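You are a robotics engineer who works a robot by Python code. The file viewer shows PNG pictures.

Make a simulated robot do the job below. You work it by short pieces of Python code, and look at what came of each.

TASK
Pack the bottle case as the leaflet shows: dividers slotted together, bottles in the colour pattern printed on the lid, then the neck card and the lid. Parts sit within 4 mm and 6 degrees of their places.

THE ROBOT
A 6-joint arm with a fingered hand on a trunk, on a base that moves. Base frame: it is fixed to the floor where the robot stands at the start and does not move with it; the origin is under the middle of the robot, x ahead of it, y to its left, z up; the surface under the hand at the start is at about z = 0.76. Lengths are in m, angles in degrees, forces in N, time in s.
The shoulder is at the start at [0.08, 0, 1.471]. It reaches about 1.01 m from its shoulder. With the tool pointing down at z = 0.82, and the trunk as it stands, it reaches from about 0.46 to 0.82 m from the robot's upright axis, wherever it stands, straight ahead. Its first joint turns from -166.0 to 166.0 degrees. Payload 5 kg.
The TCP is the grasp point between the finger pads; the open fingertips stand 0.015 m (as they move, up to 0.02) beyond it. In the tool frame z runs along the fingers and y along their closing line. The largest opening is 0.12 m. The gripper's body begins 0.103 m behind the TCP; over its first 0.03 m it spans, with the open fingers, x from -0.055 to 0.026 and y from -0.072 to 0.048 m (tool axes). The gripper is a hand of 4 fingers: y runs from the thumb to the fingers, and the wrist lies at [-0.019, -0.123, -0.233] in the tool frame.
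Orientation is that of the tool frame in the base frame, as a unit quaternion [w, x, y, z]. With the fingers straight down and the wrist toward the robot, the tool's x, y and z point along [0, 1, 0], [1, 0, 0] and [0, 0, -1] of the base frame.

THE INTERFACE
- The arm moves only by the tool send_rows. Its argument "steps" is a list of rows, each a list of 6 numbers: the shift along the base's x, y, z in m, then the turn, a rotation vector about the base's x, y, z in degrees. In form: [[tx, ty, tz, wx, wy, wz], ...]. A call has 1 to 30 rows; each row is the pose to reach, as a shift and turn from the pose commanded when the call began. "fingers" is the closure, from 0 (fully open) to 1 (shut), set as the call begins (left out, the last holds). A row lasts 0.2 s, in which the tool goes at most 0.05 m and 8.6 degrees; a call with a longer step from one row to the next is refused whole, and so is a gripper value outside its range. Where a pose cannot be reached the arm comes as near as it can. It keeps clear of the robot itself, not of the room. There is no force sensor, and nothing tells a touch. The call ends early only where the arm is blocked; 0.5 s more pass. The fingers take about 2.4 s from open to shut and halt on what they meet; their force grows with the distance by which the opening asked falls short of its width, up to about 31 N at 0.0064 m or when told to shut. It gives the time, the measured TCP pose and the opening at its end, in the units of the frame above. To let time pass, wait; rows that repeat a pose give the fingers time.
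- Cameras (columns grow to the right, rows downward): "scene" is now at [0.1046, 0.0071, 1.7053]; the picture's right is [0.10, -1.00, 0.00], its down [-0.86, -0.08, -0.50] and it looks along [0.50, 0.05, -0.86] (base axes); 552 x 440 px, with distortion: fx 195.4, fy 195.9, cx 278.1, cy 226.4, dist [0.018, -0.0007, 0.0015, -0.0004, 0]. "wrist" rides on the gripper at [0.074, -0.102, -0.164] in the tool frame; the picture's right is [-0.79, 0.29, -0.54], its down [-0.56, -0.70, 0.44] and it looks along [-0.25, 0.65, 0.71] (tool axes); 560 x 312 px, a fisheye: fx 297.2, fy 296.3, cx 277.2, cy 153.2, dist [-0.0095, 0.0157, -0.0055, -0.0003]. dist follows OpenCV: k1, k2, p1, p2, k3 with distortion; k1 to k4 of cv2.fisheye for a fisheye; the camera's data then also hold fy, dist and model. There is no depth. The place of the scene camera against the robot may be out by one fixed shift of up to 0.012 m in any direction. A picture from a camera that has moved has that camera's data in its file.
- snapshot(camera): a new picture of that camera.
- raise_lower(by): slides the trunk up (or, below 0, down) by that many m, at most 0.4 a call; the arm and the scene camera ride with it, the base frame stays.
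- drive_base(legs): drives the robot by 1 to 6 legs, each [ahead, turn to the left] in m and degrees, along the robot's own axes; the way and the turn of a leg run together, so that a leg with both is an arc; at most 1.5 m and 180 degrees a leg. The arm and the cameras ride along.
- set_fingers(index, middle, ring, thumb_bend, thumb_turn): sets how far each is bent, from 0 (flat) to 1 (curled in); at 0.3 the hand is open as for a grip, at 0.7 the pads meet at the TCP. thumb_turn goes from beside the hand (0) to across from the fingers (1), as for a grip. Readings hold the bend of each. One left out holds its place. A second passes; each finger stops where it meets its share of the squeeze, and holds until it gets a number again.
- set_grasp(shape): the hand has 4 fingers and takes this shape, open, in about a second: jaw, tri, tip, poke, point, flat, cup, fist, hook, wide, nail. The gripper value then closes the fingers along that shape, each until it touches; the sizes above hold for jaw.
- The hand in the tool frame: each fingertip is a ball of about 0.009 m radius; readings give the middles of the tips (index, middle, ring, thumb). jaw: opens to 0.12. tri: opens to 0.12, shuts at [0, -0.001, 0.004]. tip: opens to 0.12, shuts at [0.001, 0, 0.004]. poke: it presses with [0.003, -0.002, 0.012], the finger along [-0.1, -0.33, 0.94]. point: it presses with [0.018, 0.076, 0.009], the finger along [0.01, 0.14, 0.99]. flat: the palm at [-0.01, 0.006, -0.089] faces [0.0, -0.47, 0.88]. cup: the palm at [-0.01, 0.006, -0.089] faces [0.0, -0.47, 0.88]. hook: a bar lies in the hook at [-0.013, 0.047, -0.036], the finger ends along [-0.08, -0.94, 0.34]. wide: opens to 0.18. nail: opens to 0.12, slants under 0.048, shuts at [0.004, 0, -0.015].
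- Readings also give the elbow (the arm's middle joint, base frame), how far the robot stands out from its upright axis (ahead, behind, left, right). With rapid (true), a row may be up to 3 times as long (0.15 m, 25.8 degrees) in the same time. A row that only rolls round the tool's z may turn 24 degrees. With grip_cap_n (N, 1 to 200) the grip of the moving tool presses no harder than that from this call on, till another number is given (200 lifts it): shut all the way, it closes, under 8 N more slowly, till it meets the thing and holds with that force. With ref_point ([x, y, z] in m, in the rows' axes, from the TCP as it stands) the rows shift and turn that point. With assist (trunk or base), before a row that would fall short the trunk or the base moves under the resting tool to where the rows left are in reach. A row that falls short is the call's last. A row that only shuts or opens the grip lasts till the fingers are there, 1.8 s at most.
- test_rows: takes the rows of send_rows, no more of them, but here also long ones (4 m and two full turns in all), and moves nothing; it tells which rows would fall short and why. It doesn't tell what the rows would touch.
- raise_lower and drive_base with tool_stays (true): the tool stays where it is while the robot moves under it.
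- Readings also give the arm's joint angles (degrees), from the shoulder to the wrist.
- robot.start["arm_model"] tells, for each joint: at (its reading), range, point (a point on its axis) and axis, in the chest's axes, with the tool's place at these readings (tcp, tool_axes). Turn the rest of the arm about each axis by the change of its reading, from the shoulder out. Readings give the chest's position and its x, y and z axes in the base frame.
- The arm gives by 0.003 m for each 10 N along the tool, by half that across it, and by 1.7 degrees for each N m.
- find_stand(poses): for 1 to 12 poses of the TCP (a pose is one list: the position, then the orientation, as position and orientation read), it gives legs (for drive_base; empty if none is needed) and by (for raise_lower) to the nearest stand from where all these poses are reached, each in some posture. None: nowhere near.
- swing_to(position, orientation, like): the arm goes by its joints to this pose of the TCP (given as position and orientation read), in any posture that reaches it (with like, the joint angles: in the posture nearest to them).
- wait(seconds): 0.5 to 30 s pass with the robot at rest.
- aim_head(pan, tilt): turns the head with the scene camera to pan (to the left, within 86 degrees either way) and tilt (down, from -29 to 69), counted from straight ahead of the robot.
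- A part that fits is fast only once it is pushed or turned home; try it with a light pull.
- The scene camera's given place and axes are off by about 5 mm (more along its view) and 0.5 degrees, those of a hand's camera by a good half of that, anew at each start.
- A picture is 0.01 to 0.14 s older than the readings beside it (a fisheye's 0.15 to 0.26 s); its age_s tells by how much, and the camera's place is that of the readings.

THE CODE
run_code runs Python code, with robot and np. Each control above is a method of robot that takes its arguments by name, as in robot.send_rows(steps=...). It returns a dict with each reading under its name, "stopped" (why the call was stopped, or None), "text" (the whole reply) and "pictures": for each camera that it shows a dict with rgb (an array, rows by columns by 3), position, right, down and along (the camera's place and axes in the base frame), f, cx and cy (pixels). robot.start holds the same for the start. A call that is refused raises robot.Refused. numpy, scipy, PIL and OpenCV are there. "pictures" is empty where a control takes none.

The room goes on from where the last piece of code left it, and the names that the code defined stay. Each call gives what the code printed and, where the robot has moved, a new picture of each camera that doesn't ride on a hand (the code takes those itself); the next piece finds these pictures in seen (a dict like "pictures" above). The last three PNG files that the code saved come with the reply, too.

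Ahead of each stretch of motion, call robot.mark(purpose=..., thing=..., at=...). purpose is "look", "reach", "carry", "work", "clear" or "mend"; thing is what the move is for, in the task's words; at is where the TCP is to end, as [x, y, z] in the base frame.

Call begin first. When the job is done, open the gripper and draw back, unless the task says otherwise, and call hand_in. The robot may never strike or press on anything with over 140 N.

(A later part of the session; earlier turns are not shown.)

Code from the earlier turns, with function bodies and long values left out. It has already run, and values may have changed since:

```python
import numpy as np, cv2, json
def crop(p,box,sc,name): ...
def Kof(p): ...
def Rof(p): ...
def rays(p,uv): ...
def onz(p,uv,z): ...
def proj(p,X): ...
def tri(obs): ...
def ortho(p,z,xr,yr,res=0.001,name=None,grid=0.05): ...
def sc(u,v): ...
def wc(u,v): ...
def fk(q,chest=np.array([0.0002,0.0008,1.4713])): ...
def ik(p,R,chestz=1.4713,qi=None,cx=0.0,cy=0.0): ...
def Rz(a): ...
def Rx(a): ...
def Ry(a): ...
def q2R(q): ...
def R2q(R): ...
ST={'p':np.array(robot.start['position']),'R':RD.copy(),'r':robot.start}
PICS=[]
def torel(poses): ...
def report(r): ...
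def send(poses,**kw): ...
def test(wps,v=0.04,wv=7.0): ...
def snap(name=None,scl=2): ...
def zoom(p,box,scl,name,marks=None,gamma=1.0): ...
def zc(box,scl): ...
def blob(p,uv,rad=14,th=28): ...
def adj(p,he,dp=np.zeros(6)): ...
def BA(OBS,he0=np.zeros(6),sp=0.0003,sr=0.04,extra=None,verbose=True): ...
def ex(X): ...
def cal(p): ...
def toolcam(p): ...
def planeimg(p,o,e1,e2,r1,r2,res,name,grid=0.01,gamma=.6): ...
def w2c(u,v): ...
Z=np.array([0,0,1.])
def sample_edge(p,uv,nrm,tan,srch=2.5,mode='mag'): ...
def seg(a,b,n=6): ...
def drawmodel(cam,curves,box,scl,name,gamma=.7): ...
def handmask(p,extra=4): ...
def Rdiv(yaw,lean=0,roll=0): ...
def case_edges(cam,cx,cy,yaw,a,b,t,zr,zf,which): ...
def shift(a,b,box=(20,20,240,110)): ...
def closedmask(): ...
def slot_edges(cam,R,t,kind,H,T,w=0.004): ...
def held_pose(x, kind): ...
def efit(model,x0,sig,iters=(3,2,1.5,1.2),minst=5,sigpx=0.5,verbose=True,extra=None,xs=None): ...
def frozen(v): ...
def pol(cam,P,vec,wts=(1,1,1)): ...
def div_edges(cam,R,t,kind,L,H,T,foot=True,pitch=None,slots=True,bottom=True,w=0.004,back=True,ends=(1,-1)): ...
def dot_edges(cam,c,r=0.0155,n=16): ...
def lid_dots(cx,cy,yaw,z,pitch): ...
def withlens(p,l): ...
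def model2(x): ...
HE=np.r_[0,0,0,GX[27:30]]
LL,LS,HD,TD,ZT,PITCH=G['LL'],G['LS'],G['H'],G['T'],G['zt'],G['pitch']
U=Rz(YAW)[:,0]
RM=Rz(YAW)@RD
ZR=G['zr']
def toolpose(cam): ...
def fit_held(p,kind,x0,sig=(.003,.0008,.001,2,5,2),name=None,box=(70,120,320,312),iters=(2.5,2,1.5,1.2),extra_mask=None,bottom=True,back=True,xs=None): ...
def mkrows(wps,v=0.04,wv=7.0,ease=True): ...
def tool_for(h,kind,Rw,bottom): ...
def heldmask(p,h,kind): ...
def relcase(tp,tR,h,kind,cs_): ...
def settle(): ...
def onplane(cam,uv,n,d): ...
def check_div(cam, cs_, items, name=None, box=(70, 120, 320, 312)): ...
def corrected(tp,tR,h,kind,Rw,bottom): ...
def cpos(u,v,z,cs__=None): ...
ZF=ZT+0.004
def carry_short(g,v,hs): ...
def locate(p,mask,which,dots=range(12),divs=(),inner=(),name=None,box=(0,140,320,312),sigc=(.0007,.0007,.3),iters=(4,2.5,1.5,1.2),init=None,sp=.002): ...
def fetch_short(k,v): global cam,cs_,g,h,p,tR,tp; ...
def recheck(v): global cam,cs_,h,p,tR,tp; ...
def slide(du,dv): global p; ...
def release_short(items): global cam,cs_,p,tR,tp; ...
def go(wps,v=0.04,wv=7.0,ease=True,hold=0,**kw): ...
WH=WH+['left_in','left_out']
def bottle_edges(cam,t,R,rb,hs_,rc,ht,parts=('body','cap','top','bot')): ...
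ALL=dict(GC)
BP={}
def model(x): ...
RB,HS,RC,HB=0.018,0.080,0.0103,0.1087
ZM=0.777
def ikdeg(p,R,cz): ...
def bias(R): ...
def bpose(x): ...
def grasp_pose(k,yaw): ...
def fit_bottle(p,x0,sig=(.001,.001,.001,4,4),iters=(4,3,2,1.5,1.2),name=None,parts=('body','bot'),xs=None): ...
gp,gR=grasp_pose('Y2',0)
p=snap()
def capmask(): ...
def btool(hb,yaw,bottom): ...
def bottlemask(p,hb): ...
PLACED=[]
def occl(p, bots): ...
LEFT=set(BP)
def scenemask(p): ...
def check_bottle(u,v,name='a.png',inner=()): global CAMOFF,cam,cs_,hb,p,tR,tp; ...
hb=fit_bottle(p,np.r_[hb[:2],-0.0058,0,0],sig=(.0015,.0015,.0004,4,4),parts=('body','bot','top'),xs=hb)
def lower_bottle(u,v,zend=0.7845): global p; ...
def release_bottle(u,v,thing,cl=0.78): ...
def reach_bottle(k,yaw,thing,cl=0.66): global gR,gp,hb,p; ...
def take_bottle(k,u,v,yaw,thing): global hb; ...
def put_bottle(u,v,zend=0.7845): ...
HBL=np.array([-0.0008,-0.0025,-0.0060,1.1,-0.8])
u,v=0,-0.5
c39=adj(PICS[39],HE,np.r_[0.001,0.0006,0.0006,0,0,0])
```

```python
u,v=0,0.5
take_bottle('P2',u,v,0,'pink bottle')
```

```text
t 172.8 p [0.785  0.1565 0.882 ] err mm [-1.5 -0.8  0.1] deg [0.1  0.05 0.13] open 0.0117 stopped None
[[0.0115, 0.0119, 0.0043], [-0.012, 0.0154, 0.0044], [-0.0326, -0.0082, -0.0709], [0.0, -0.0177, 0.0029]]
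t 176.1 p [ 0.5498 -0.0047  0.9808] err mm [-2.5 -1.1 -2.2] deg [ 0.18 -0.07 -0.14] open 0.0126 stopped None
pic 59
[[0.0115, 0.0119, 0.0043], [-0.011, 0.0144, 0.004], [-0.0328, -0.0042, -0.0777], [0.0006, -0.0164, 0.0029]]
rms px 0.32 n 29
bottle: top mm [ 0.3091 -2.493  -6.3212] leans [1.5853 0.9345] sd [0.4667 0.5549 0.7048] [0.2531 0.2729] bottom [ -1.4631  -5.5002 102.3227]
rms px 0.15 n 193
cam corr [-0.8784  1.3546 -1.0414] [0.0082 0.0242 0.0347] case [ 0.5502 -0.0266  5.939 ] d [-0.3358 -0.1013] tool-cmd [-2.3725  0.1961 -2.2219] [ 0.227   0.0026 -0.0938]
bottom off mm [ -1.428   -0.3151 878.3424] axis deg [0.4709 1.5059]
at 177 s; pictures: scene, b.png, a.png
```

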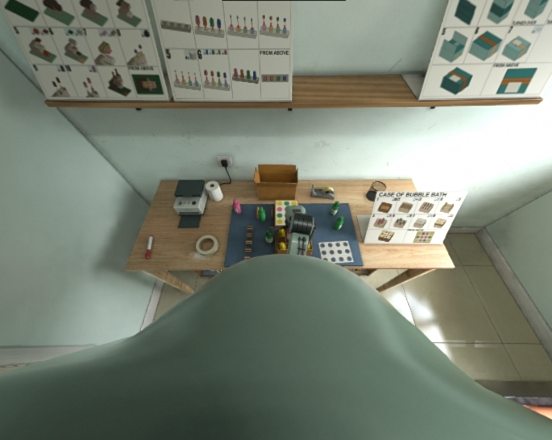

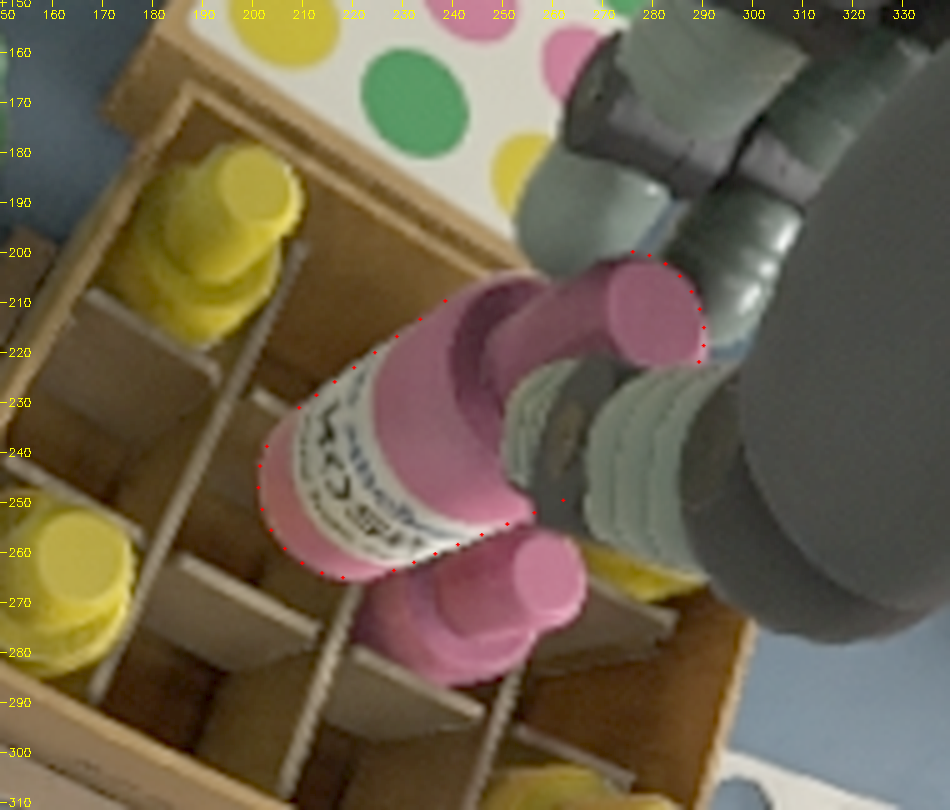

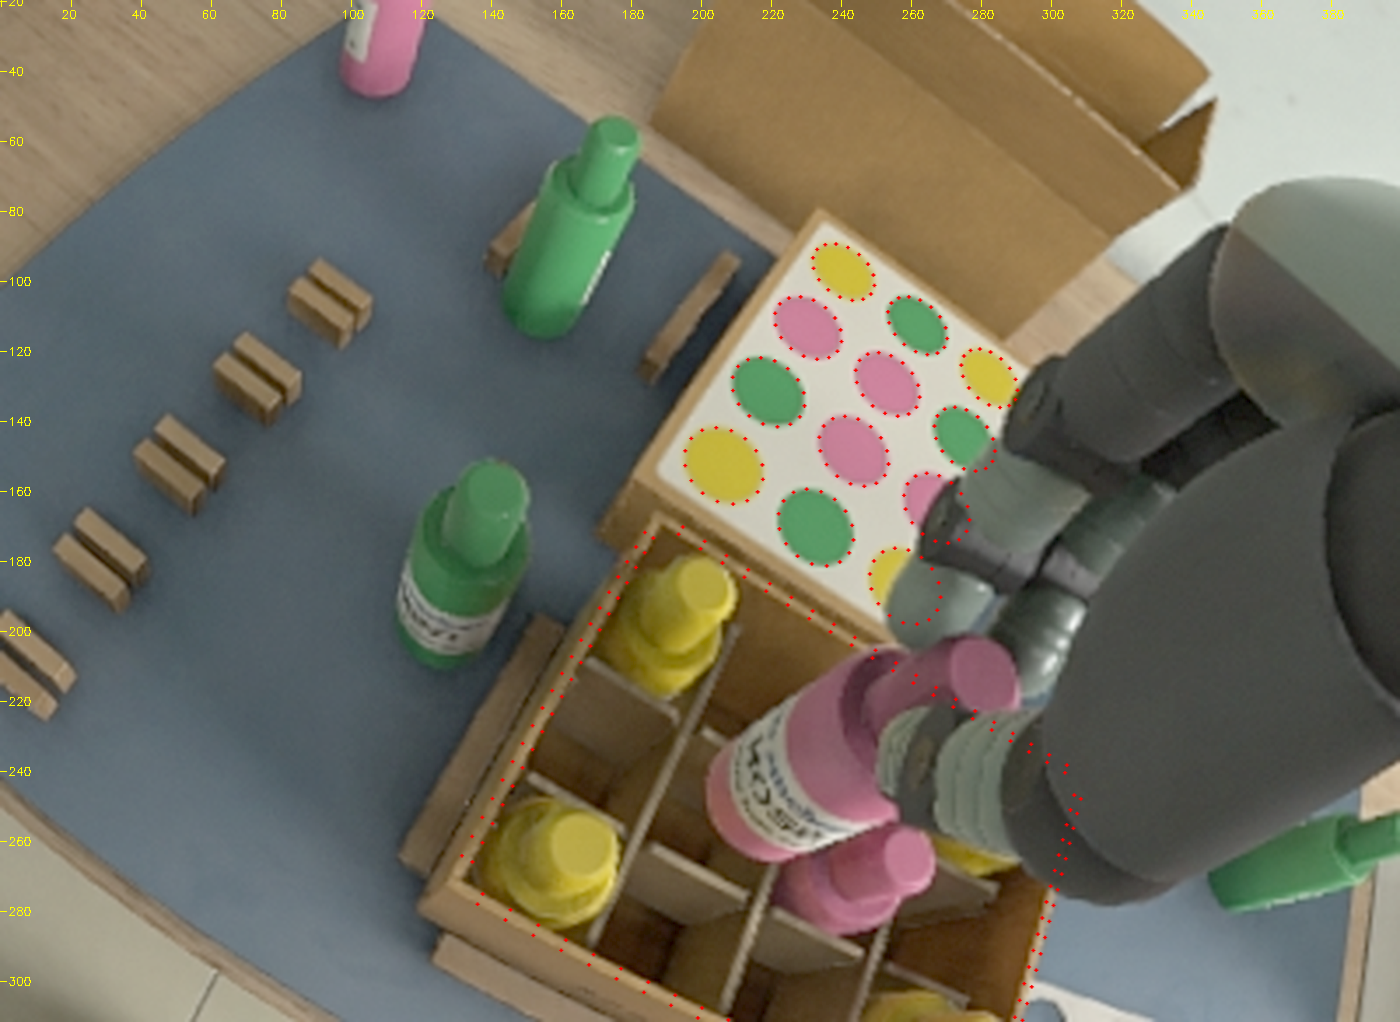

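```python
put_bottle(u,v)
release_bottle(u,v,'pink bottle',0.76)
reach_bottle('P1',0,'pink bottle')
u,v=-1,0.5
take_bottle('P1',u,v,0,'pink bottle')
```

```text
t 179.5 p [ 0.5518 -0.0062  0.887 ] err mm [-1.3 -0.3 -2.2] deg [-0.06  0.15 -0.05] open 0.0125 stopped None
pic 60
rms px 0.52 n 7
bottle: top mm [ 0.2034 -2.2794 -6.2844] leans [1.5682 0.9563] sd [1.0874 1.4391 2.0539] [0.5002 0.5004] bottom [ -1.6102  -5.2542 102.3598]
cap moved px 0.25
t 181.0 p [ 0.5506 -0.0063  0.887 ] err mm [-2.5 -0.4 -2.2] deg [0.1  0.16 0.04] open 0.0289 stopped None
[[0.0113, 0.0241, 0.0043], [-0.0108, 0.024, 0.0046], [-0.0336, -0.0077, -0.0663], [-0.0006, -0.0256, 0.003]]
t 182.1 p [ 0.5525 -0.0054  0.9255] err mm [-0.6  0.5 -1.7] deg [ 0.1   0.16 -0.12] open 0.0292 stopped None
pic 61
t 185.0 p [0.75   0.3151 0.8806] err mm [-0.3 -1.  -1.3] deg [-0.07 -0.25  0.18] open 0.0416 stopped None
pic 62
rms px 0.76 n 28
bottle: top mm [ 1.7664 -5.2611 -5.4391] leans [-2.9403  2.0251] sd [0.5847 0.7589 1.0192] [0.3255 0.3707] bottom [ -2.0698   0.3146 103.05  ]
t 185.5 p [0.7455 0.316  0.8803] err mm [-1.4 -1.5 -1.6] deg [-0.07 -0.25  0.18] open 0.0416 stopped None
t 187.2 p [0.7455 0.3161 0.8803] err mm [-1.4 -1.4 -1.6] deg [-0.07 -0.25  0.18] open 0.0135 stopped None
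[[0.0106, 0.0108, 0.0051], [-0.0112, 0.0128, 0.003], [-0.0328, -0.0083, -0.0688], [0.0001, -0.0199, 0.0032]]
t 191.3 p [ 0.5095 -0.0102  0.9825] err mm [-1.2 -2.3 -0.5] deg [-0.07  0.   -0.14] open 0.0107 stopped None
pic 63
[[0.0129, 0.0108, 0.0053], [-0.0123, 0.0129, 0.0057], [-0.0333, -0.005, -0.0777], [0.0006, -0.0187, 0.0024]]
rms px 0.22 n 29
bottle: top mm [-0.292  -3.004  -6.0349] leans [ 0.7353 -0.4057] sd [0.4443 0.4832 0.6133] [0.2312 0.2629] bottom [  0.4777  -4.3989 102.6535]
rms px 0.14 n 206
cam corr [-0.5312  1.4167 -0.2445] [-0.005  -0.0131  0.0692] case [ 0.5501 -0.0267  5.9182] d [-0.4424 -0.1995] tool-cmd [-1.3289 -1.0833 -1.7376] [-0.0858 -0.0646 -0.1869]
bottom off mm [  0.7733  -0.2482 878.5013] axis deg [-0.418   0.4881]
at 192 s; pictures: scene, c.png, b.png, a.png
```

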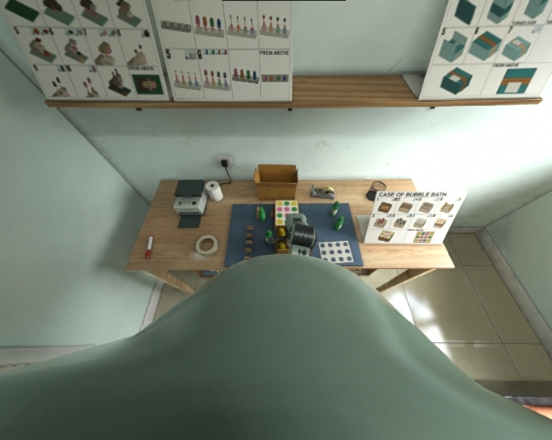

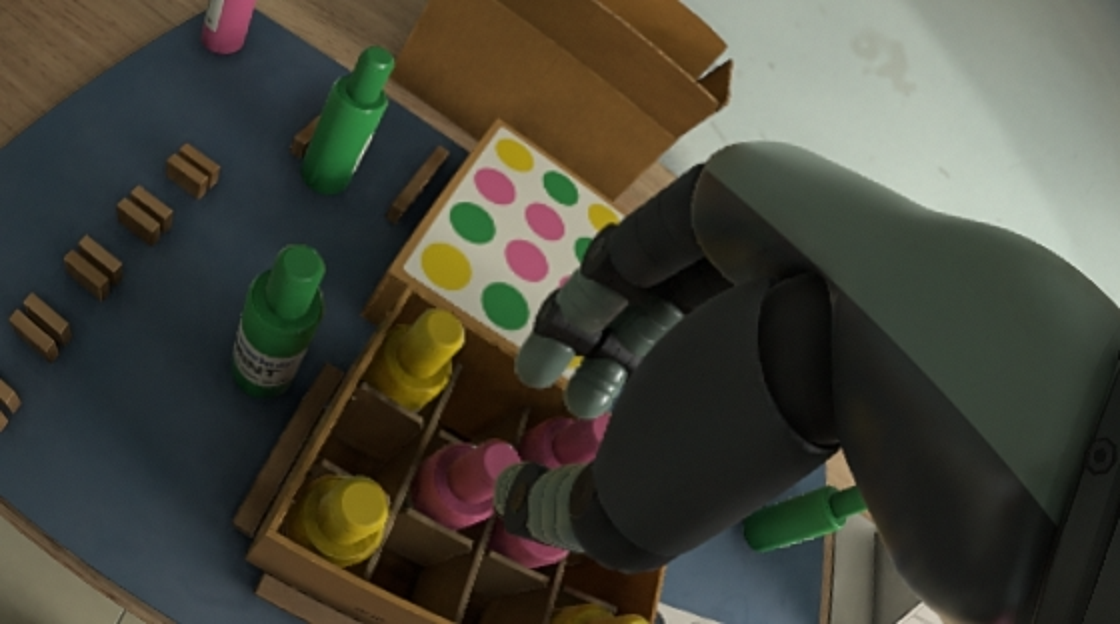

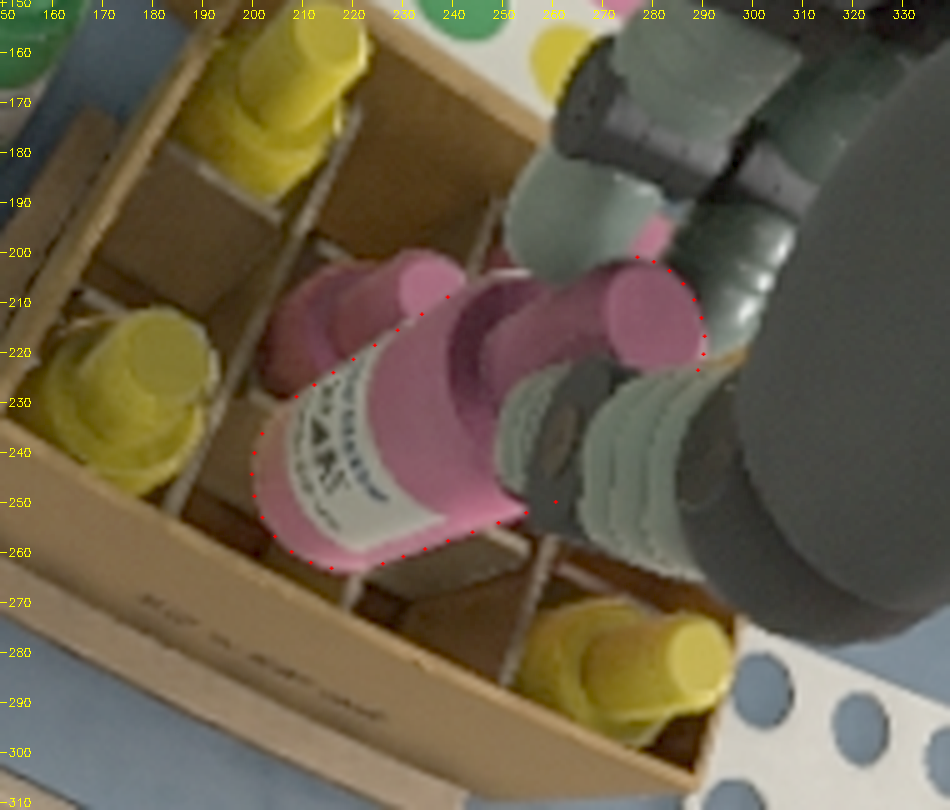

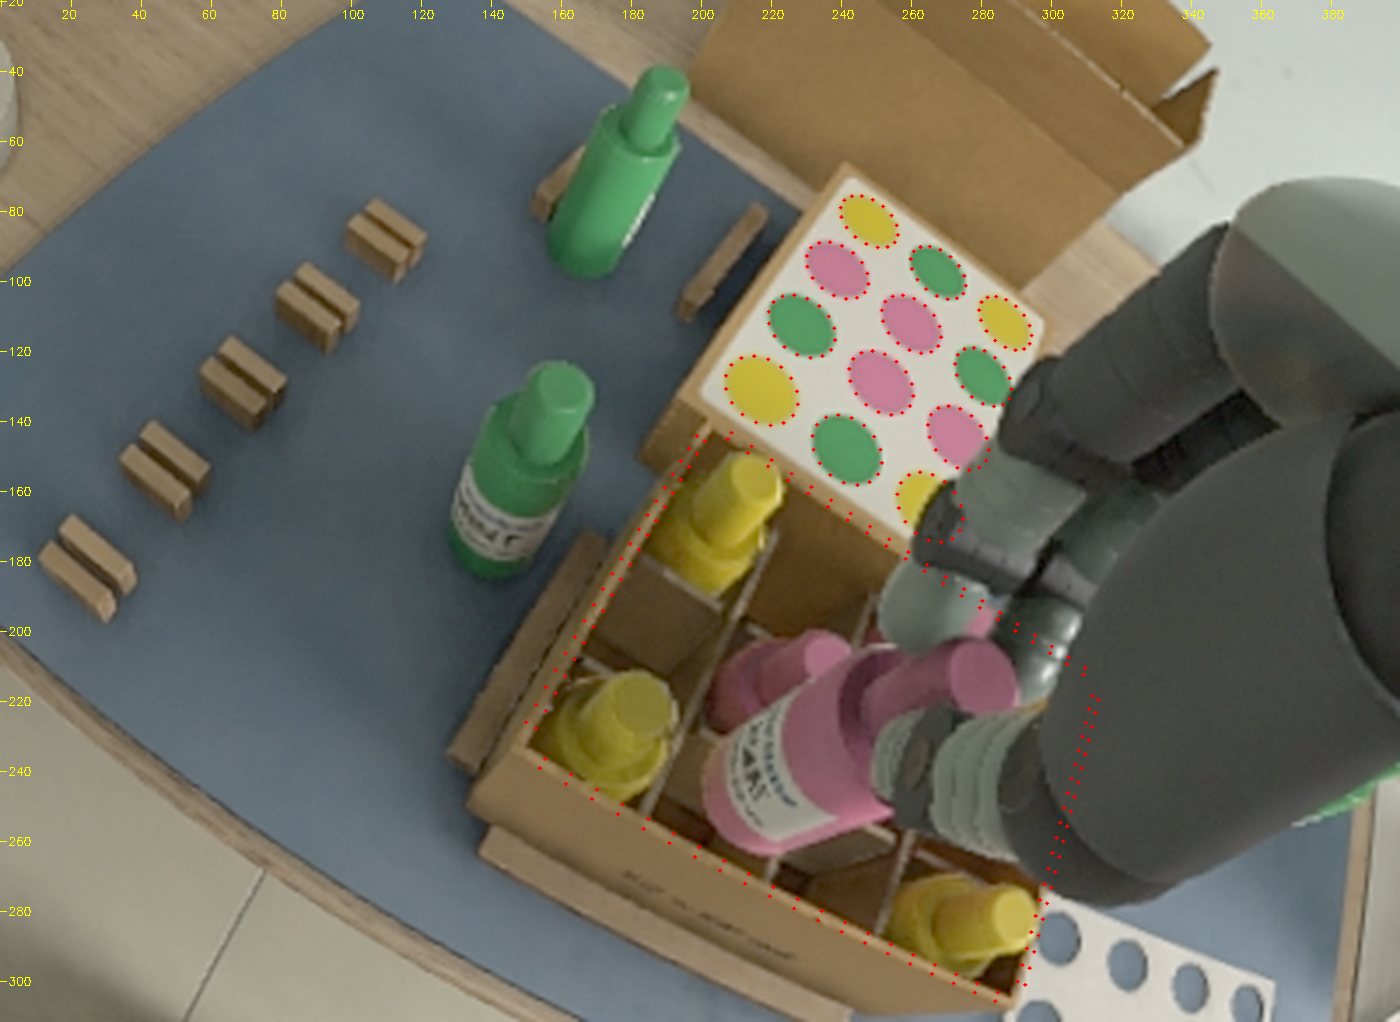

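```python
put_bottle(u,v)
release_bottle(u,v,'pink bottle',0.82)
reach_bottle('G2',50,'green bottle',cl=0.68)
u,v=0,1.5
take_bottle('G2',u,v,55,'green bottle')
```

```text
t 194.9 p [ 0.5085 -0.0112  0.8873] err mm [-2.2 -2.7 -1.6] deg [-0.21  0.04 -0.23] open 0.0104 stopped None
pic 64
rms px 0.25 n 6
bottle: top mm [-0.8057 -3.2354 -5.955 ] leans [ 0.7271 -0.3936] sd [1.0979 1.4432 2.0871] [0.4999 0.4999] bottom [ -0.0591  -4.6147 102.7337]
cap moved px 0.82
t 196.4 p [ 0.5085 -0.0113  0.8873] err mm [-2.2 -2.8 -1.6] deg [-0.21  0.04 -0.23] open 0.0205 stopped None
[[0.0109, 0.0169, 0.0053], [-0.0124, 0.0196, 0.0052], [-0.0333, -0.005, -0.0777], [-0.0003, -0.0208, 0.0037]]
t 197.5 p [ 0.5086 -0.0092  0.9249] err mm [-2.1 -0.7 -2. ] deg [-0.12 -0.04 -0.14] open 0.0216 stopped None
pic 65
t 200.2 p [0.5693 0.1037 0.8801] err mm [-1.5 -0.5 -1.8] deg [-0.25 -0.04 -0.12] open 0.0364 stopped None
pic 66
rms px 0.68 n 25
bottle: top mm [-0.7056 -3.4321 -3.5618] leans [-3.7213  1.1775] sd [1.0474 1.501  2.0702] [0.5042 0.4312] bottom [ -2.9346   3.6228 104.8862]
t 201.6 p [0.5692 0.1034 0.8805] err mm [-1.6 -0.8 -1.4] deg [-0.18 -0.19 -0.26] open 0.0085 stopped None
[[0.0118, 0.0133, 0.0046], [-0.0123, 0.0149, 0.0063], [-0.033, -0.0086, -0.0656], [-0.0004, -0.0172, 0.0037]]
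t 203.8 p [0.5449 0.0352 0.9809] err mm [-2.1 -2.1 -2.1] deg [ 0.28 -0.05 -0.25] open 0.0072 stopped None
pic 67
[[0.0112, 0.0127, 0.0056], [-0.0105, 0.0153, 0.0067], [-0.0331, -0.0049, -0.0782], [0.0, -0.0154, 0.0047]]
rms px 0.36 n 29
bottle: top mm [ 0.0948 -1.5595 -5.9708] leans [ 0.5895 -1.2581] sd [0.433  0.5359 0.6297] [0.2615 0.2738] bottom [  2.4813  -2.6779 102.6972]
rms px 0.14 n 42
cam corr [-1.6944  3.8787  0.368 ] [0.0139 0.0149 0.0128] case [ 0.5504 -0.0262  5.9096] d [-0.2043  0.2377] tool-cmd [-1.9486  1.8136 -2.3982] [ 0.1828 -0.0375 -0.2023]
bottom off mm [  0.2662   3.0865 877.8021] axis deg [ 0.0226 -0.8591]
at 204 s; pictures: scene, c.png, b.png, a.png
```

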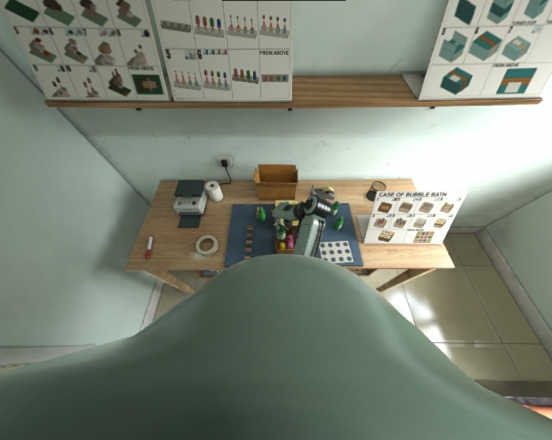

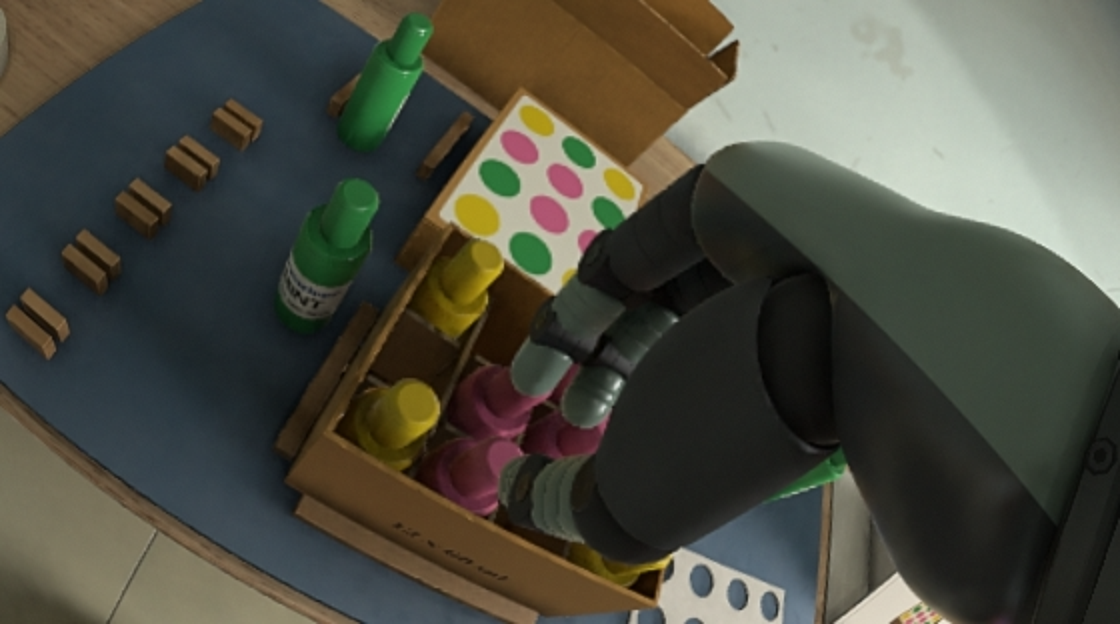

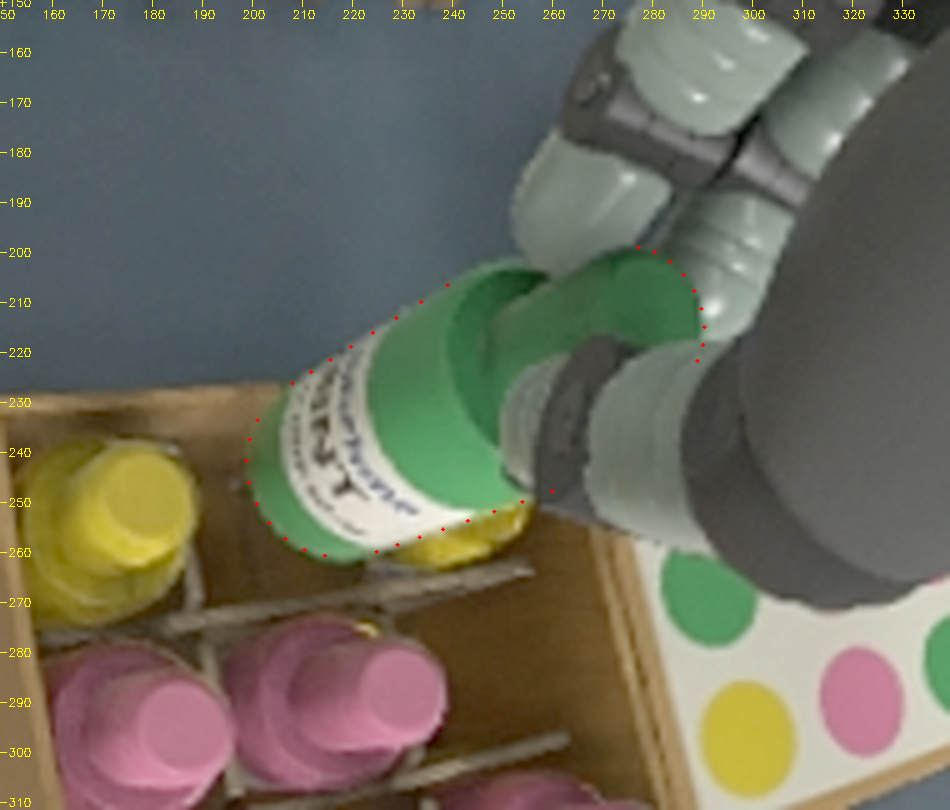

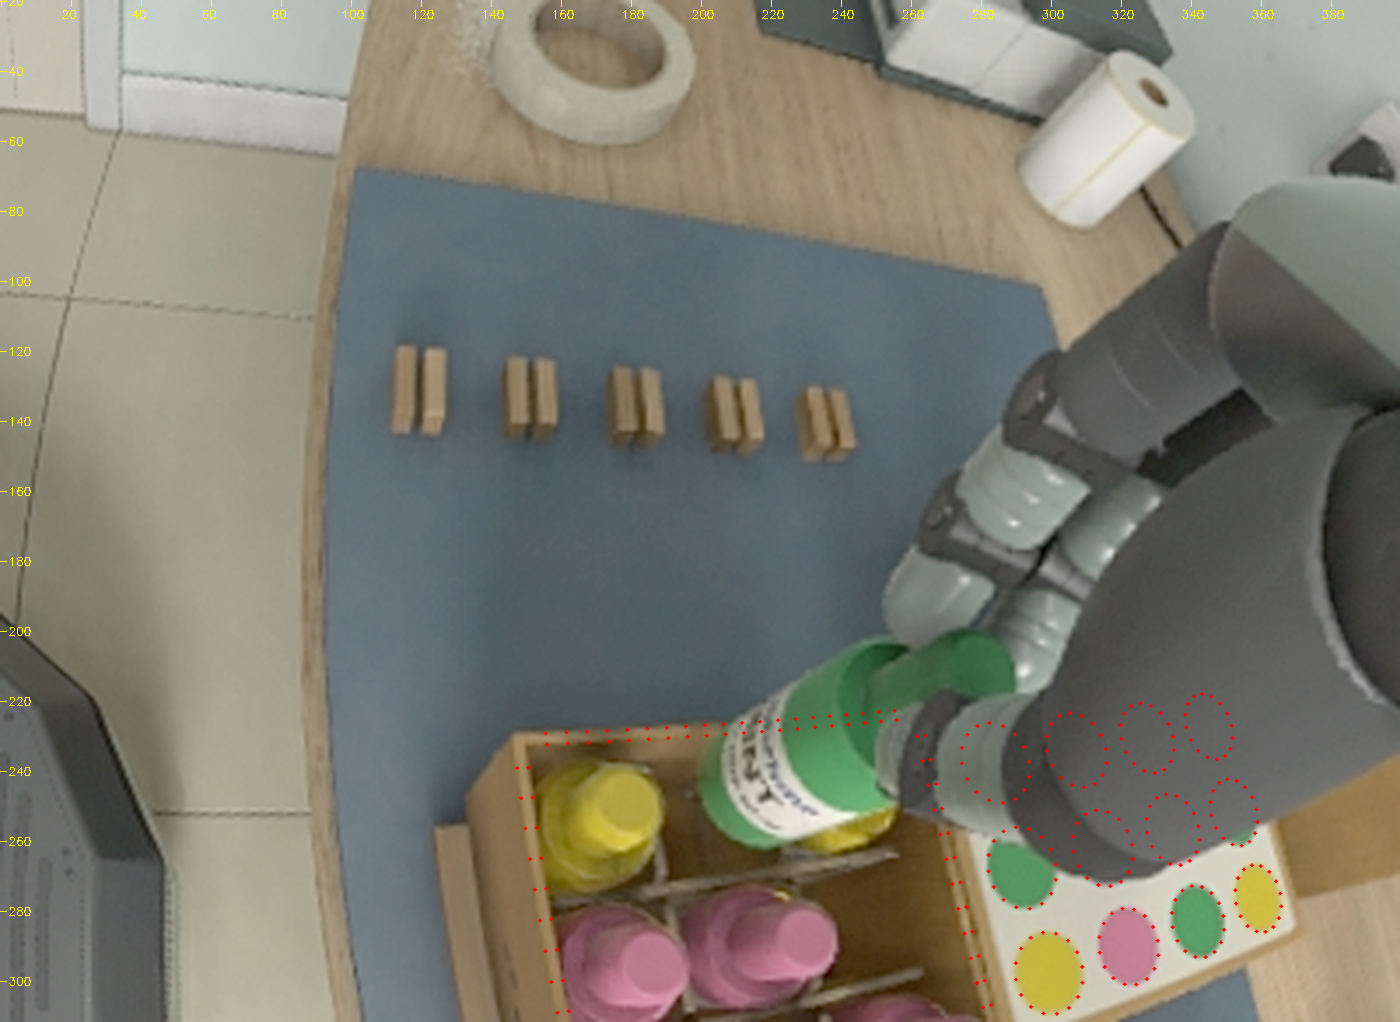

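```python
def bottlemask(p,hb):
    Rh,th=bpose(hb); a=np.linspace(0,2*np.pi,24)
    P=np.vstack([np.c_[RB*np.cos(a),RB*np.sin(a),0*a+z] for z in (0,HS)]+[np.c_[RC*np.cos(a),RC*np.sin(a),0*a+HB]])@Rh.T+th
    m=np.zeros((312,560),np.uint8); cv2.fillConvexPoly(m,cv2.convexHull(np.round(proj(toolcam(p),P)).astype(np.int32)),1)
    m2=np.zeros((312,560),np.uint8)
    cv2.fillPoly(m2,[np.array([(250,198),(254,175),(290,112),(345,80),(360,68),(560,130),(560,312),(440,312),(420,232),(345,272),(320,280),(300,276),(262,260),(247,250)])],1)
    return cv2.dilate(m|m2,np.ones((7,7),np.uint8))
def scenemask(p):
    m=np.zeros((312,560),np.uint8); a=np.linspace(0,2*np.pi,16); cam=cal(p)
    for u_,v_ in PLACED:
        P=np.vstack([np.c_[RC*np.cos(a),RC*np.sin(a),0*a+z] for z in (ZR,ZF+HB)])+cpos(u_*PITCH,v_*PITCH,0)
        cv2.fillConvexPoly(m,cv2.convexHull(np.round(proj(cam,P)).astype(np.int32)),1)
    return cv2.dilate(m,np.ones((7,7),np.uint8))|occl(p,[(BP[k]+Z*ZM,0) for k in LEFT])
cam,tp,tR,cs_=locate(p,bottlemask(p,hb)|scenemask(p),WH)
Rh,th=bpose(hb); print(Rz(cs_[2]).T@(tp+tR@th-cpos(u*PITCH,v*PITCH,0))*1000)
put_bottle(u,v)
```

```text
rms px 0.16 n 92
cam corr [-1.7428  3.8475  0.3502] [0.0143 0.0112 0.0198] case [ 0.5503 -0.0263  5.8714] d [-0.302   0.2186] tool-cmd [-1.9931  1.798  -2.4079] [ 0.1832 -0.0413 -0.1953]
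[  0.2823   3.0846 877.7923]
t 207.1 p [0.5452 0.0352 0.8873] err mm [-1.6 -0.5 -2.4] deg [ 0.16 -0.05 -0.26] open 0.0077 stopped None
pic 68
rms px 0.44 n 7
bottle: top mm [ 0.1095 -1.3863 -6.0492] leans [ 0.5784 -1.2524] sd [1.0378 1.4289 2.0243] [0.4999 0.4996] bottom [  2.4853  -2.4836 102.6193]
cap moved px 0.28
at 207 s; pictures: scene, a.png
```

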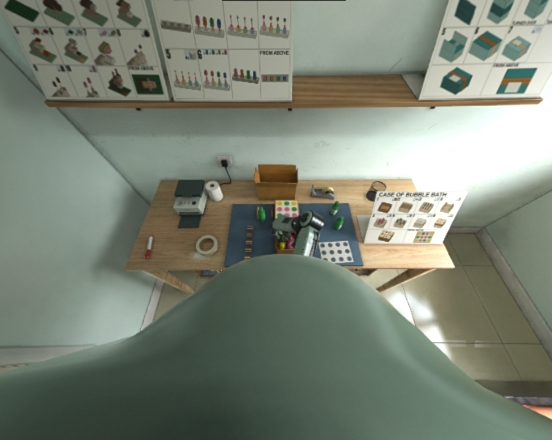

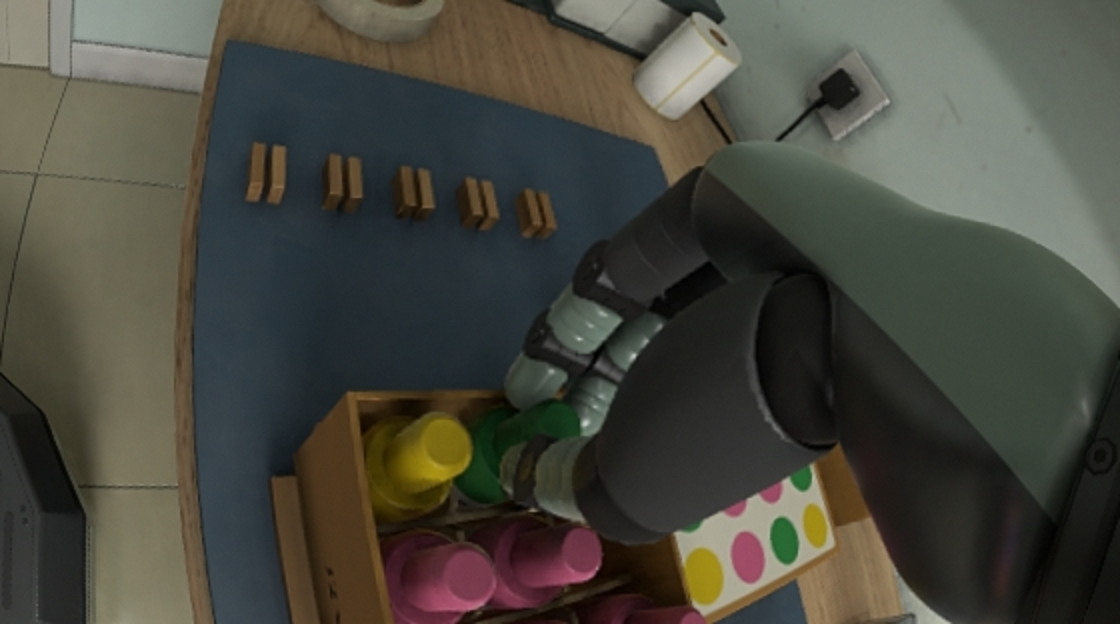

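```python
def take_bottle(k,u,v,yaw,thing):
    global hb
    r=go([(ST['p'],None)],fingers=1.0,grip_cap_n=10); print(r['fingertips'])
    if r['opening']<0.004: raise RuntimeError('missed')
    LEFT.discard(k); hb=HBL.copy()
    tp_,tR_=btool(hb,yaw,cpos(u*PITCH,v*PITCH,ZR+0.007)); tp_=tp_-bias(tR_)
    robot.mark(purpose='carry',thing=thing,at=list(tp_-Z*0.093))
    d=(tp_-gp)*[1,1,0]; d/=np.linalg.norm(d); zt=1.010
    go([(gp+Z*0.10,gR),(gp*[1,1,0]+d*0.012+Z*zt,gR),(tp_*[1,1,0]-d*0.006+Z*zt,tR_),(tp_*[1,1,0]+Z*(zt-0.008),tR_),(tp_,tR_)],v=0.036,wv=7)
    check_bottle(u,v)
release_bottle(u,v,'green bottle',0.81)
reach_bottle('G1',25,'green bottle',cl=0.68)
u,v=1,0.5
take_bottle('G1',u,v,30,'green bottle')
```

```text
t 208.6 p [0.5459 0.0353 0.8893] err mm [-0.9 -0.4 -0.4] deg [ 0.02 -0.13 -0.26] open 0.0231 stopped None
[[0.0118, 0.0212, 0.0048], [-0.012, 0.0208, 0.0045], [-0.0335, -0.0074, -0.0668], [0.0009, -0.0224, 0.0032]]
t 209.6 p [0.5459 0.0343 0.9272] err mm [-0.9 -1.4 -0.5] deg [-0.01 -0.24 -0.15] open 0.0229 stopped None
pic 69
t 211.9 p [0.7078 0.1636 0.8806] err mm [-1.3 -1.2 -1.3] deg [ 0.16  0.04 -0.05] open 0.0363 stopped None
pic 70
rms px 0.34 n 29
bottle: top mm [ 0.5282 -2.7951 -5.6489] leans [-0.1313  0.0288] sd [0.3572 0.5095 0.7267] [0.1987 0.1698] bottom [  0.4735  -2.546  103.0508]
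t 213.2 p [0.7081 0.1639 0.8804] err mm [-1.  -0.9 -1.5] deg [ 0.16  0.04 -0.05] open 0.0137 stopped None
[[0.0106, 0.0135, 0.0045], [-0.0116, 0.0138, 0.0048], [-0.0335, -0.0074, -0.0668], [0.0012, -0.0211, 0.0045]]
t 216.2 p [0.5921 0.0004 0.9812] err mm [-1.3 -0.3 -1.8] deg [ 0.25 -0.18 -0.18] open 0.0114 stopped None
pic 71
[[0.0121, 0.0126, 0.0043], [-0.0117, 0.0135, 0.0052], [-0.033, -0.0053, -0.0782], [-0.0002, -0.0166, 0.003]]
rms px 0.36 n 29
bottle: top mm [ 0.5403 -1.9667 -6.2203] leans [ 0.6317 -0.4538] sd [0.4786 0.528  0.6668] [0.2472 0.2767] bottom [  1.4013  -3.1651 102.4697]
rms px 0.18 n 93
cam corr [-0.5949  2.0229  0.0768] [-0.0242  0.0235  0.0246] case [ 0.5501 -0.0264  5.8376] d [-0.4541  0.0565] tool-cmd [-1.5303  0.8789 -2.4691] [ 0.1739 -0.0763 -0.2923]
bottom off mm [  1.6976   2.4082 877.962 ] axis deg [-0.6723 -0.0963]
at 217 s; pictures: scene, c.png, b.png, a.png
```

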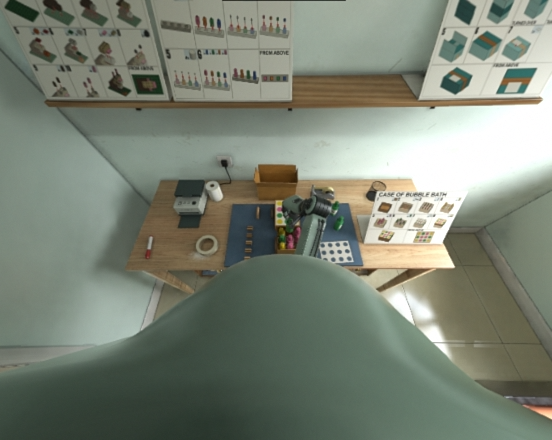

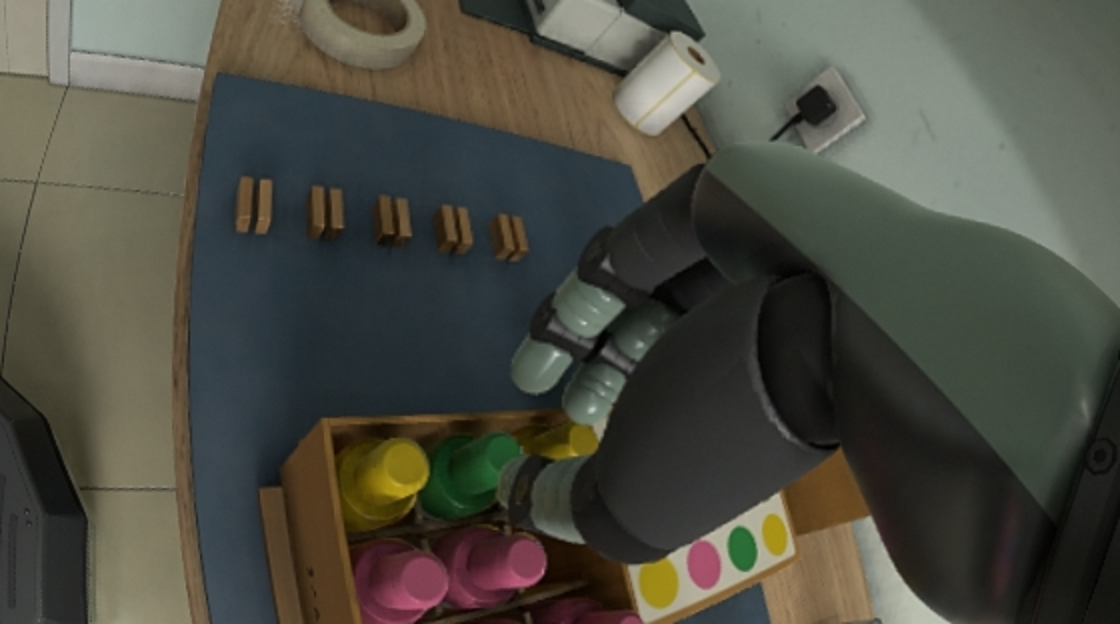

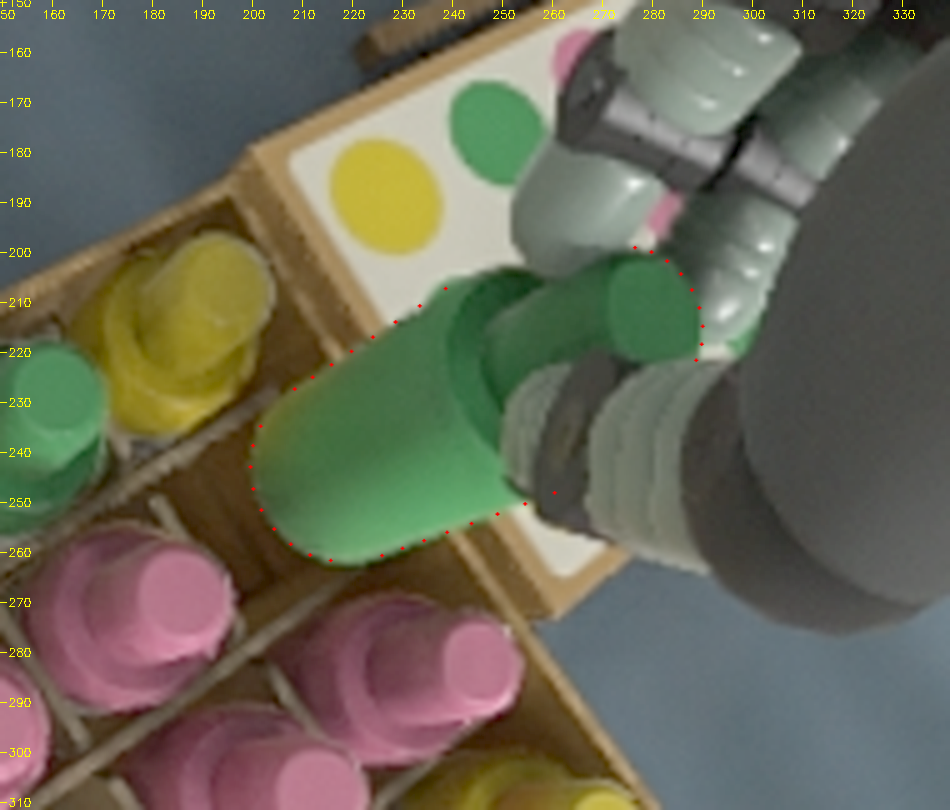

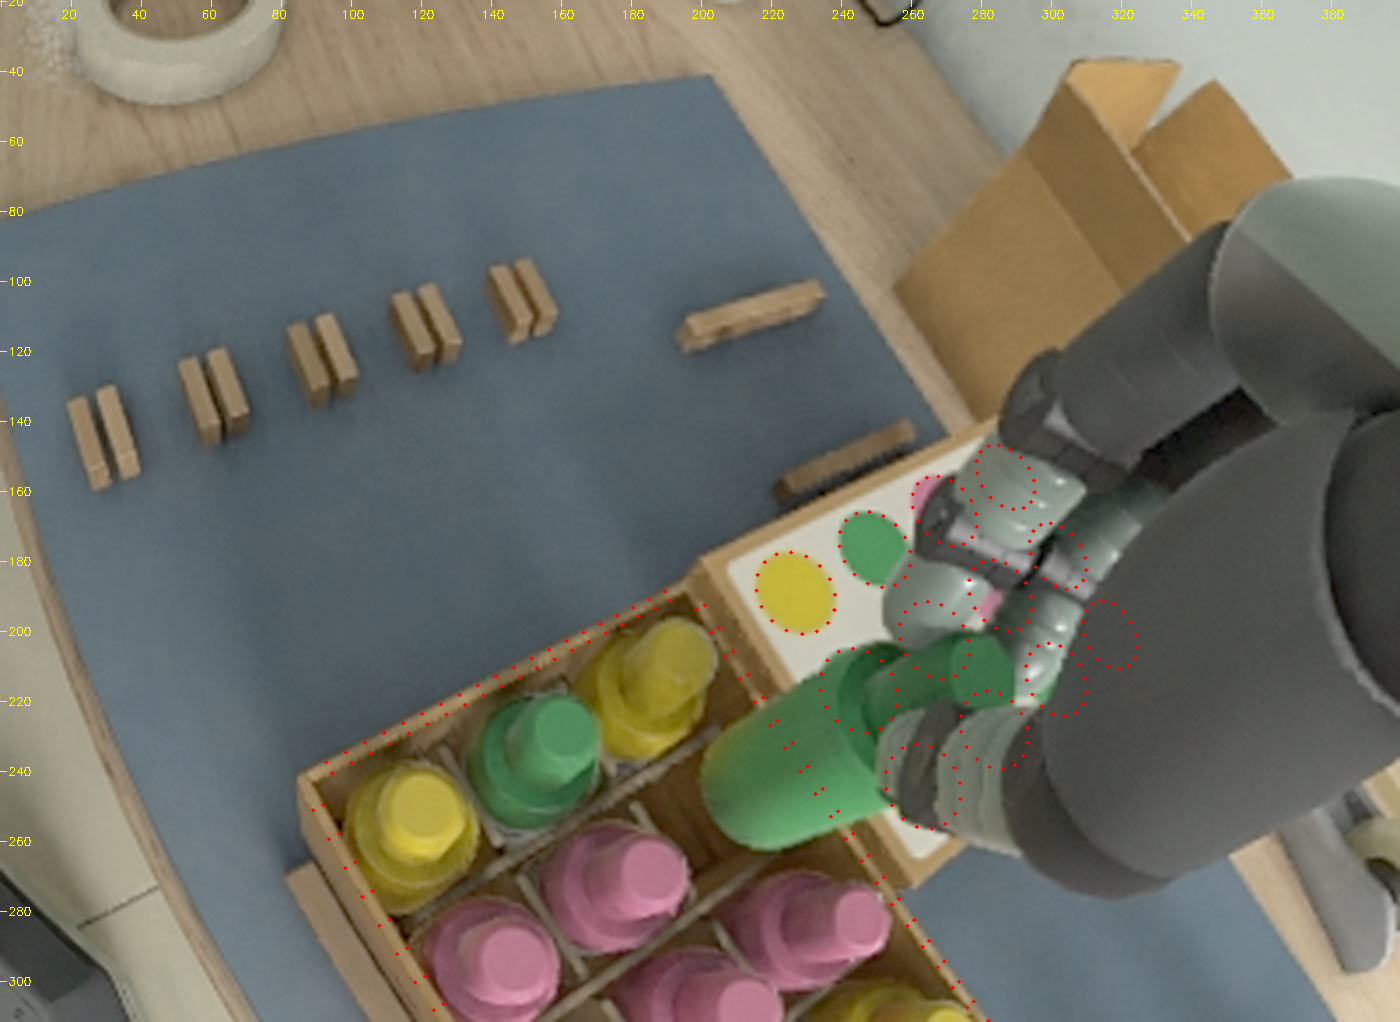

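```python
put_bottle(u,v)
release_bottle(u,v,'green bottle',0.81)
reach_bottle('G3',-22,'green bottle',cl=0.66)
crop(p,(0,0,560,312),2,'d.png')
u,v=-1,-0.5
take_bottle('G3',u,v,0,'green bottle')
```

```text
t 219.6 p [ 0.5916 -0.0027  0.8872] err mm [-1.6 -1.2 -2.3] deg [ 0.21 -0.22 -0.23] open 0.0109 stopped None
pic 72
rms px 0.29 n 7
bottle: top mm [ 0.5285 -1.841  -6.1742] leans [ 0.6211 -0.45  ] sd [1.0397 1.4279 2.0334] [0.4999 0.4996] bottom [  1.3822  -3.0193 102.5161]
cap moved px 0.13
t 221.1 p [ 0.5915 -0.0027  0.8874] err mm [-1.7 -1.2 -2.1] deg [ 0.32 -0.27 -0.23] open 0.0216 stopped None
[[0.011, 0.0204, 0.0051], [-0.0104, 0.0216, 0.0054], [-0.0328, -0.0081, -0.0672], [-0.0003, -0.0215, 0.0039]]
t 222.2 p [ 0.5909 -0.003   0.9262] err mm [-2.3 -1.5 -1.3] deg [ 0.06 -0.02 -0.34] open 0.0213 stopped None
pic 73
t 224.9 p [ 0.7884 -0.2499  0.8797] err mm [-1.3 -2.5 -2.2] deg [ 0.07 -0.09  0.08] open 0.0385 stopped None
pic 74
rms px 0.47 n 28
bottle: top mm [ 1.7226 -0.9996 -4.9868] leans [0.0077 0.0959] sd [0.4195 0.5291 0.7994] [0.1795 0.1951] bottom [  1.5406  -1.0143 103.713 ]
t 226.4 p [ 0.7885 -0.2497  0.8793] err mm [-1.2 -2.3 -2.6] deg [ 0.07 -0.09  0.08] open 0.0128 stopped None
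[[0.0119, 0.015, 0.0043], [-0.0124, 0.0146, 0.0046], [-0.0337, -0.0073, -0.0675], [0.0001, -0.016, 0.0031]]
t 229.9 p [ 0.513  -0.0499  0.9795] err mm [-1.8 -0.6 -3.5] deg [ 0.02 -0.08  0.02] open 0.0112 stopped None
pic 75
[[0.0119, 0.015, 0.0043], [-0.0104, 0.0133, 0.0048], [-0.0332, -0.0058, -0.0767], [0.0001, -0.016, 0.0031]]
rms px 0.24 n 28
bottle: top mm [ 1.1954 -0.6102 -6.3619] leans [ 1.4959 -0.6407] sd [0.4469 0.6401 0.7483] [0.2956 0.2468] bottom [  2.4106  -3.4479 102.2942]
rms px 0.19 n 279
cam corr [-0.5588  0.3451 -1.3829] [-0.0234  0.0062  0.039 ] case [ 0.5502 -0.0265  5.8925] d [-0.3707 -0.0477] tool-cmd [-2.3136 -0.2599 -4.0637] [ 0.0802 -0.0653  0.0835]
bottom off mm [  0.6575   2.9755 876.5258] axis deg [0.3228 0.0862]
at 230 s; pictures: scene, d.png, b.png, a.png
```

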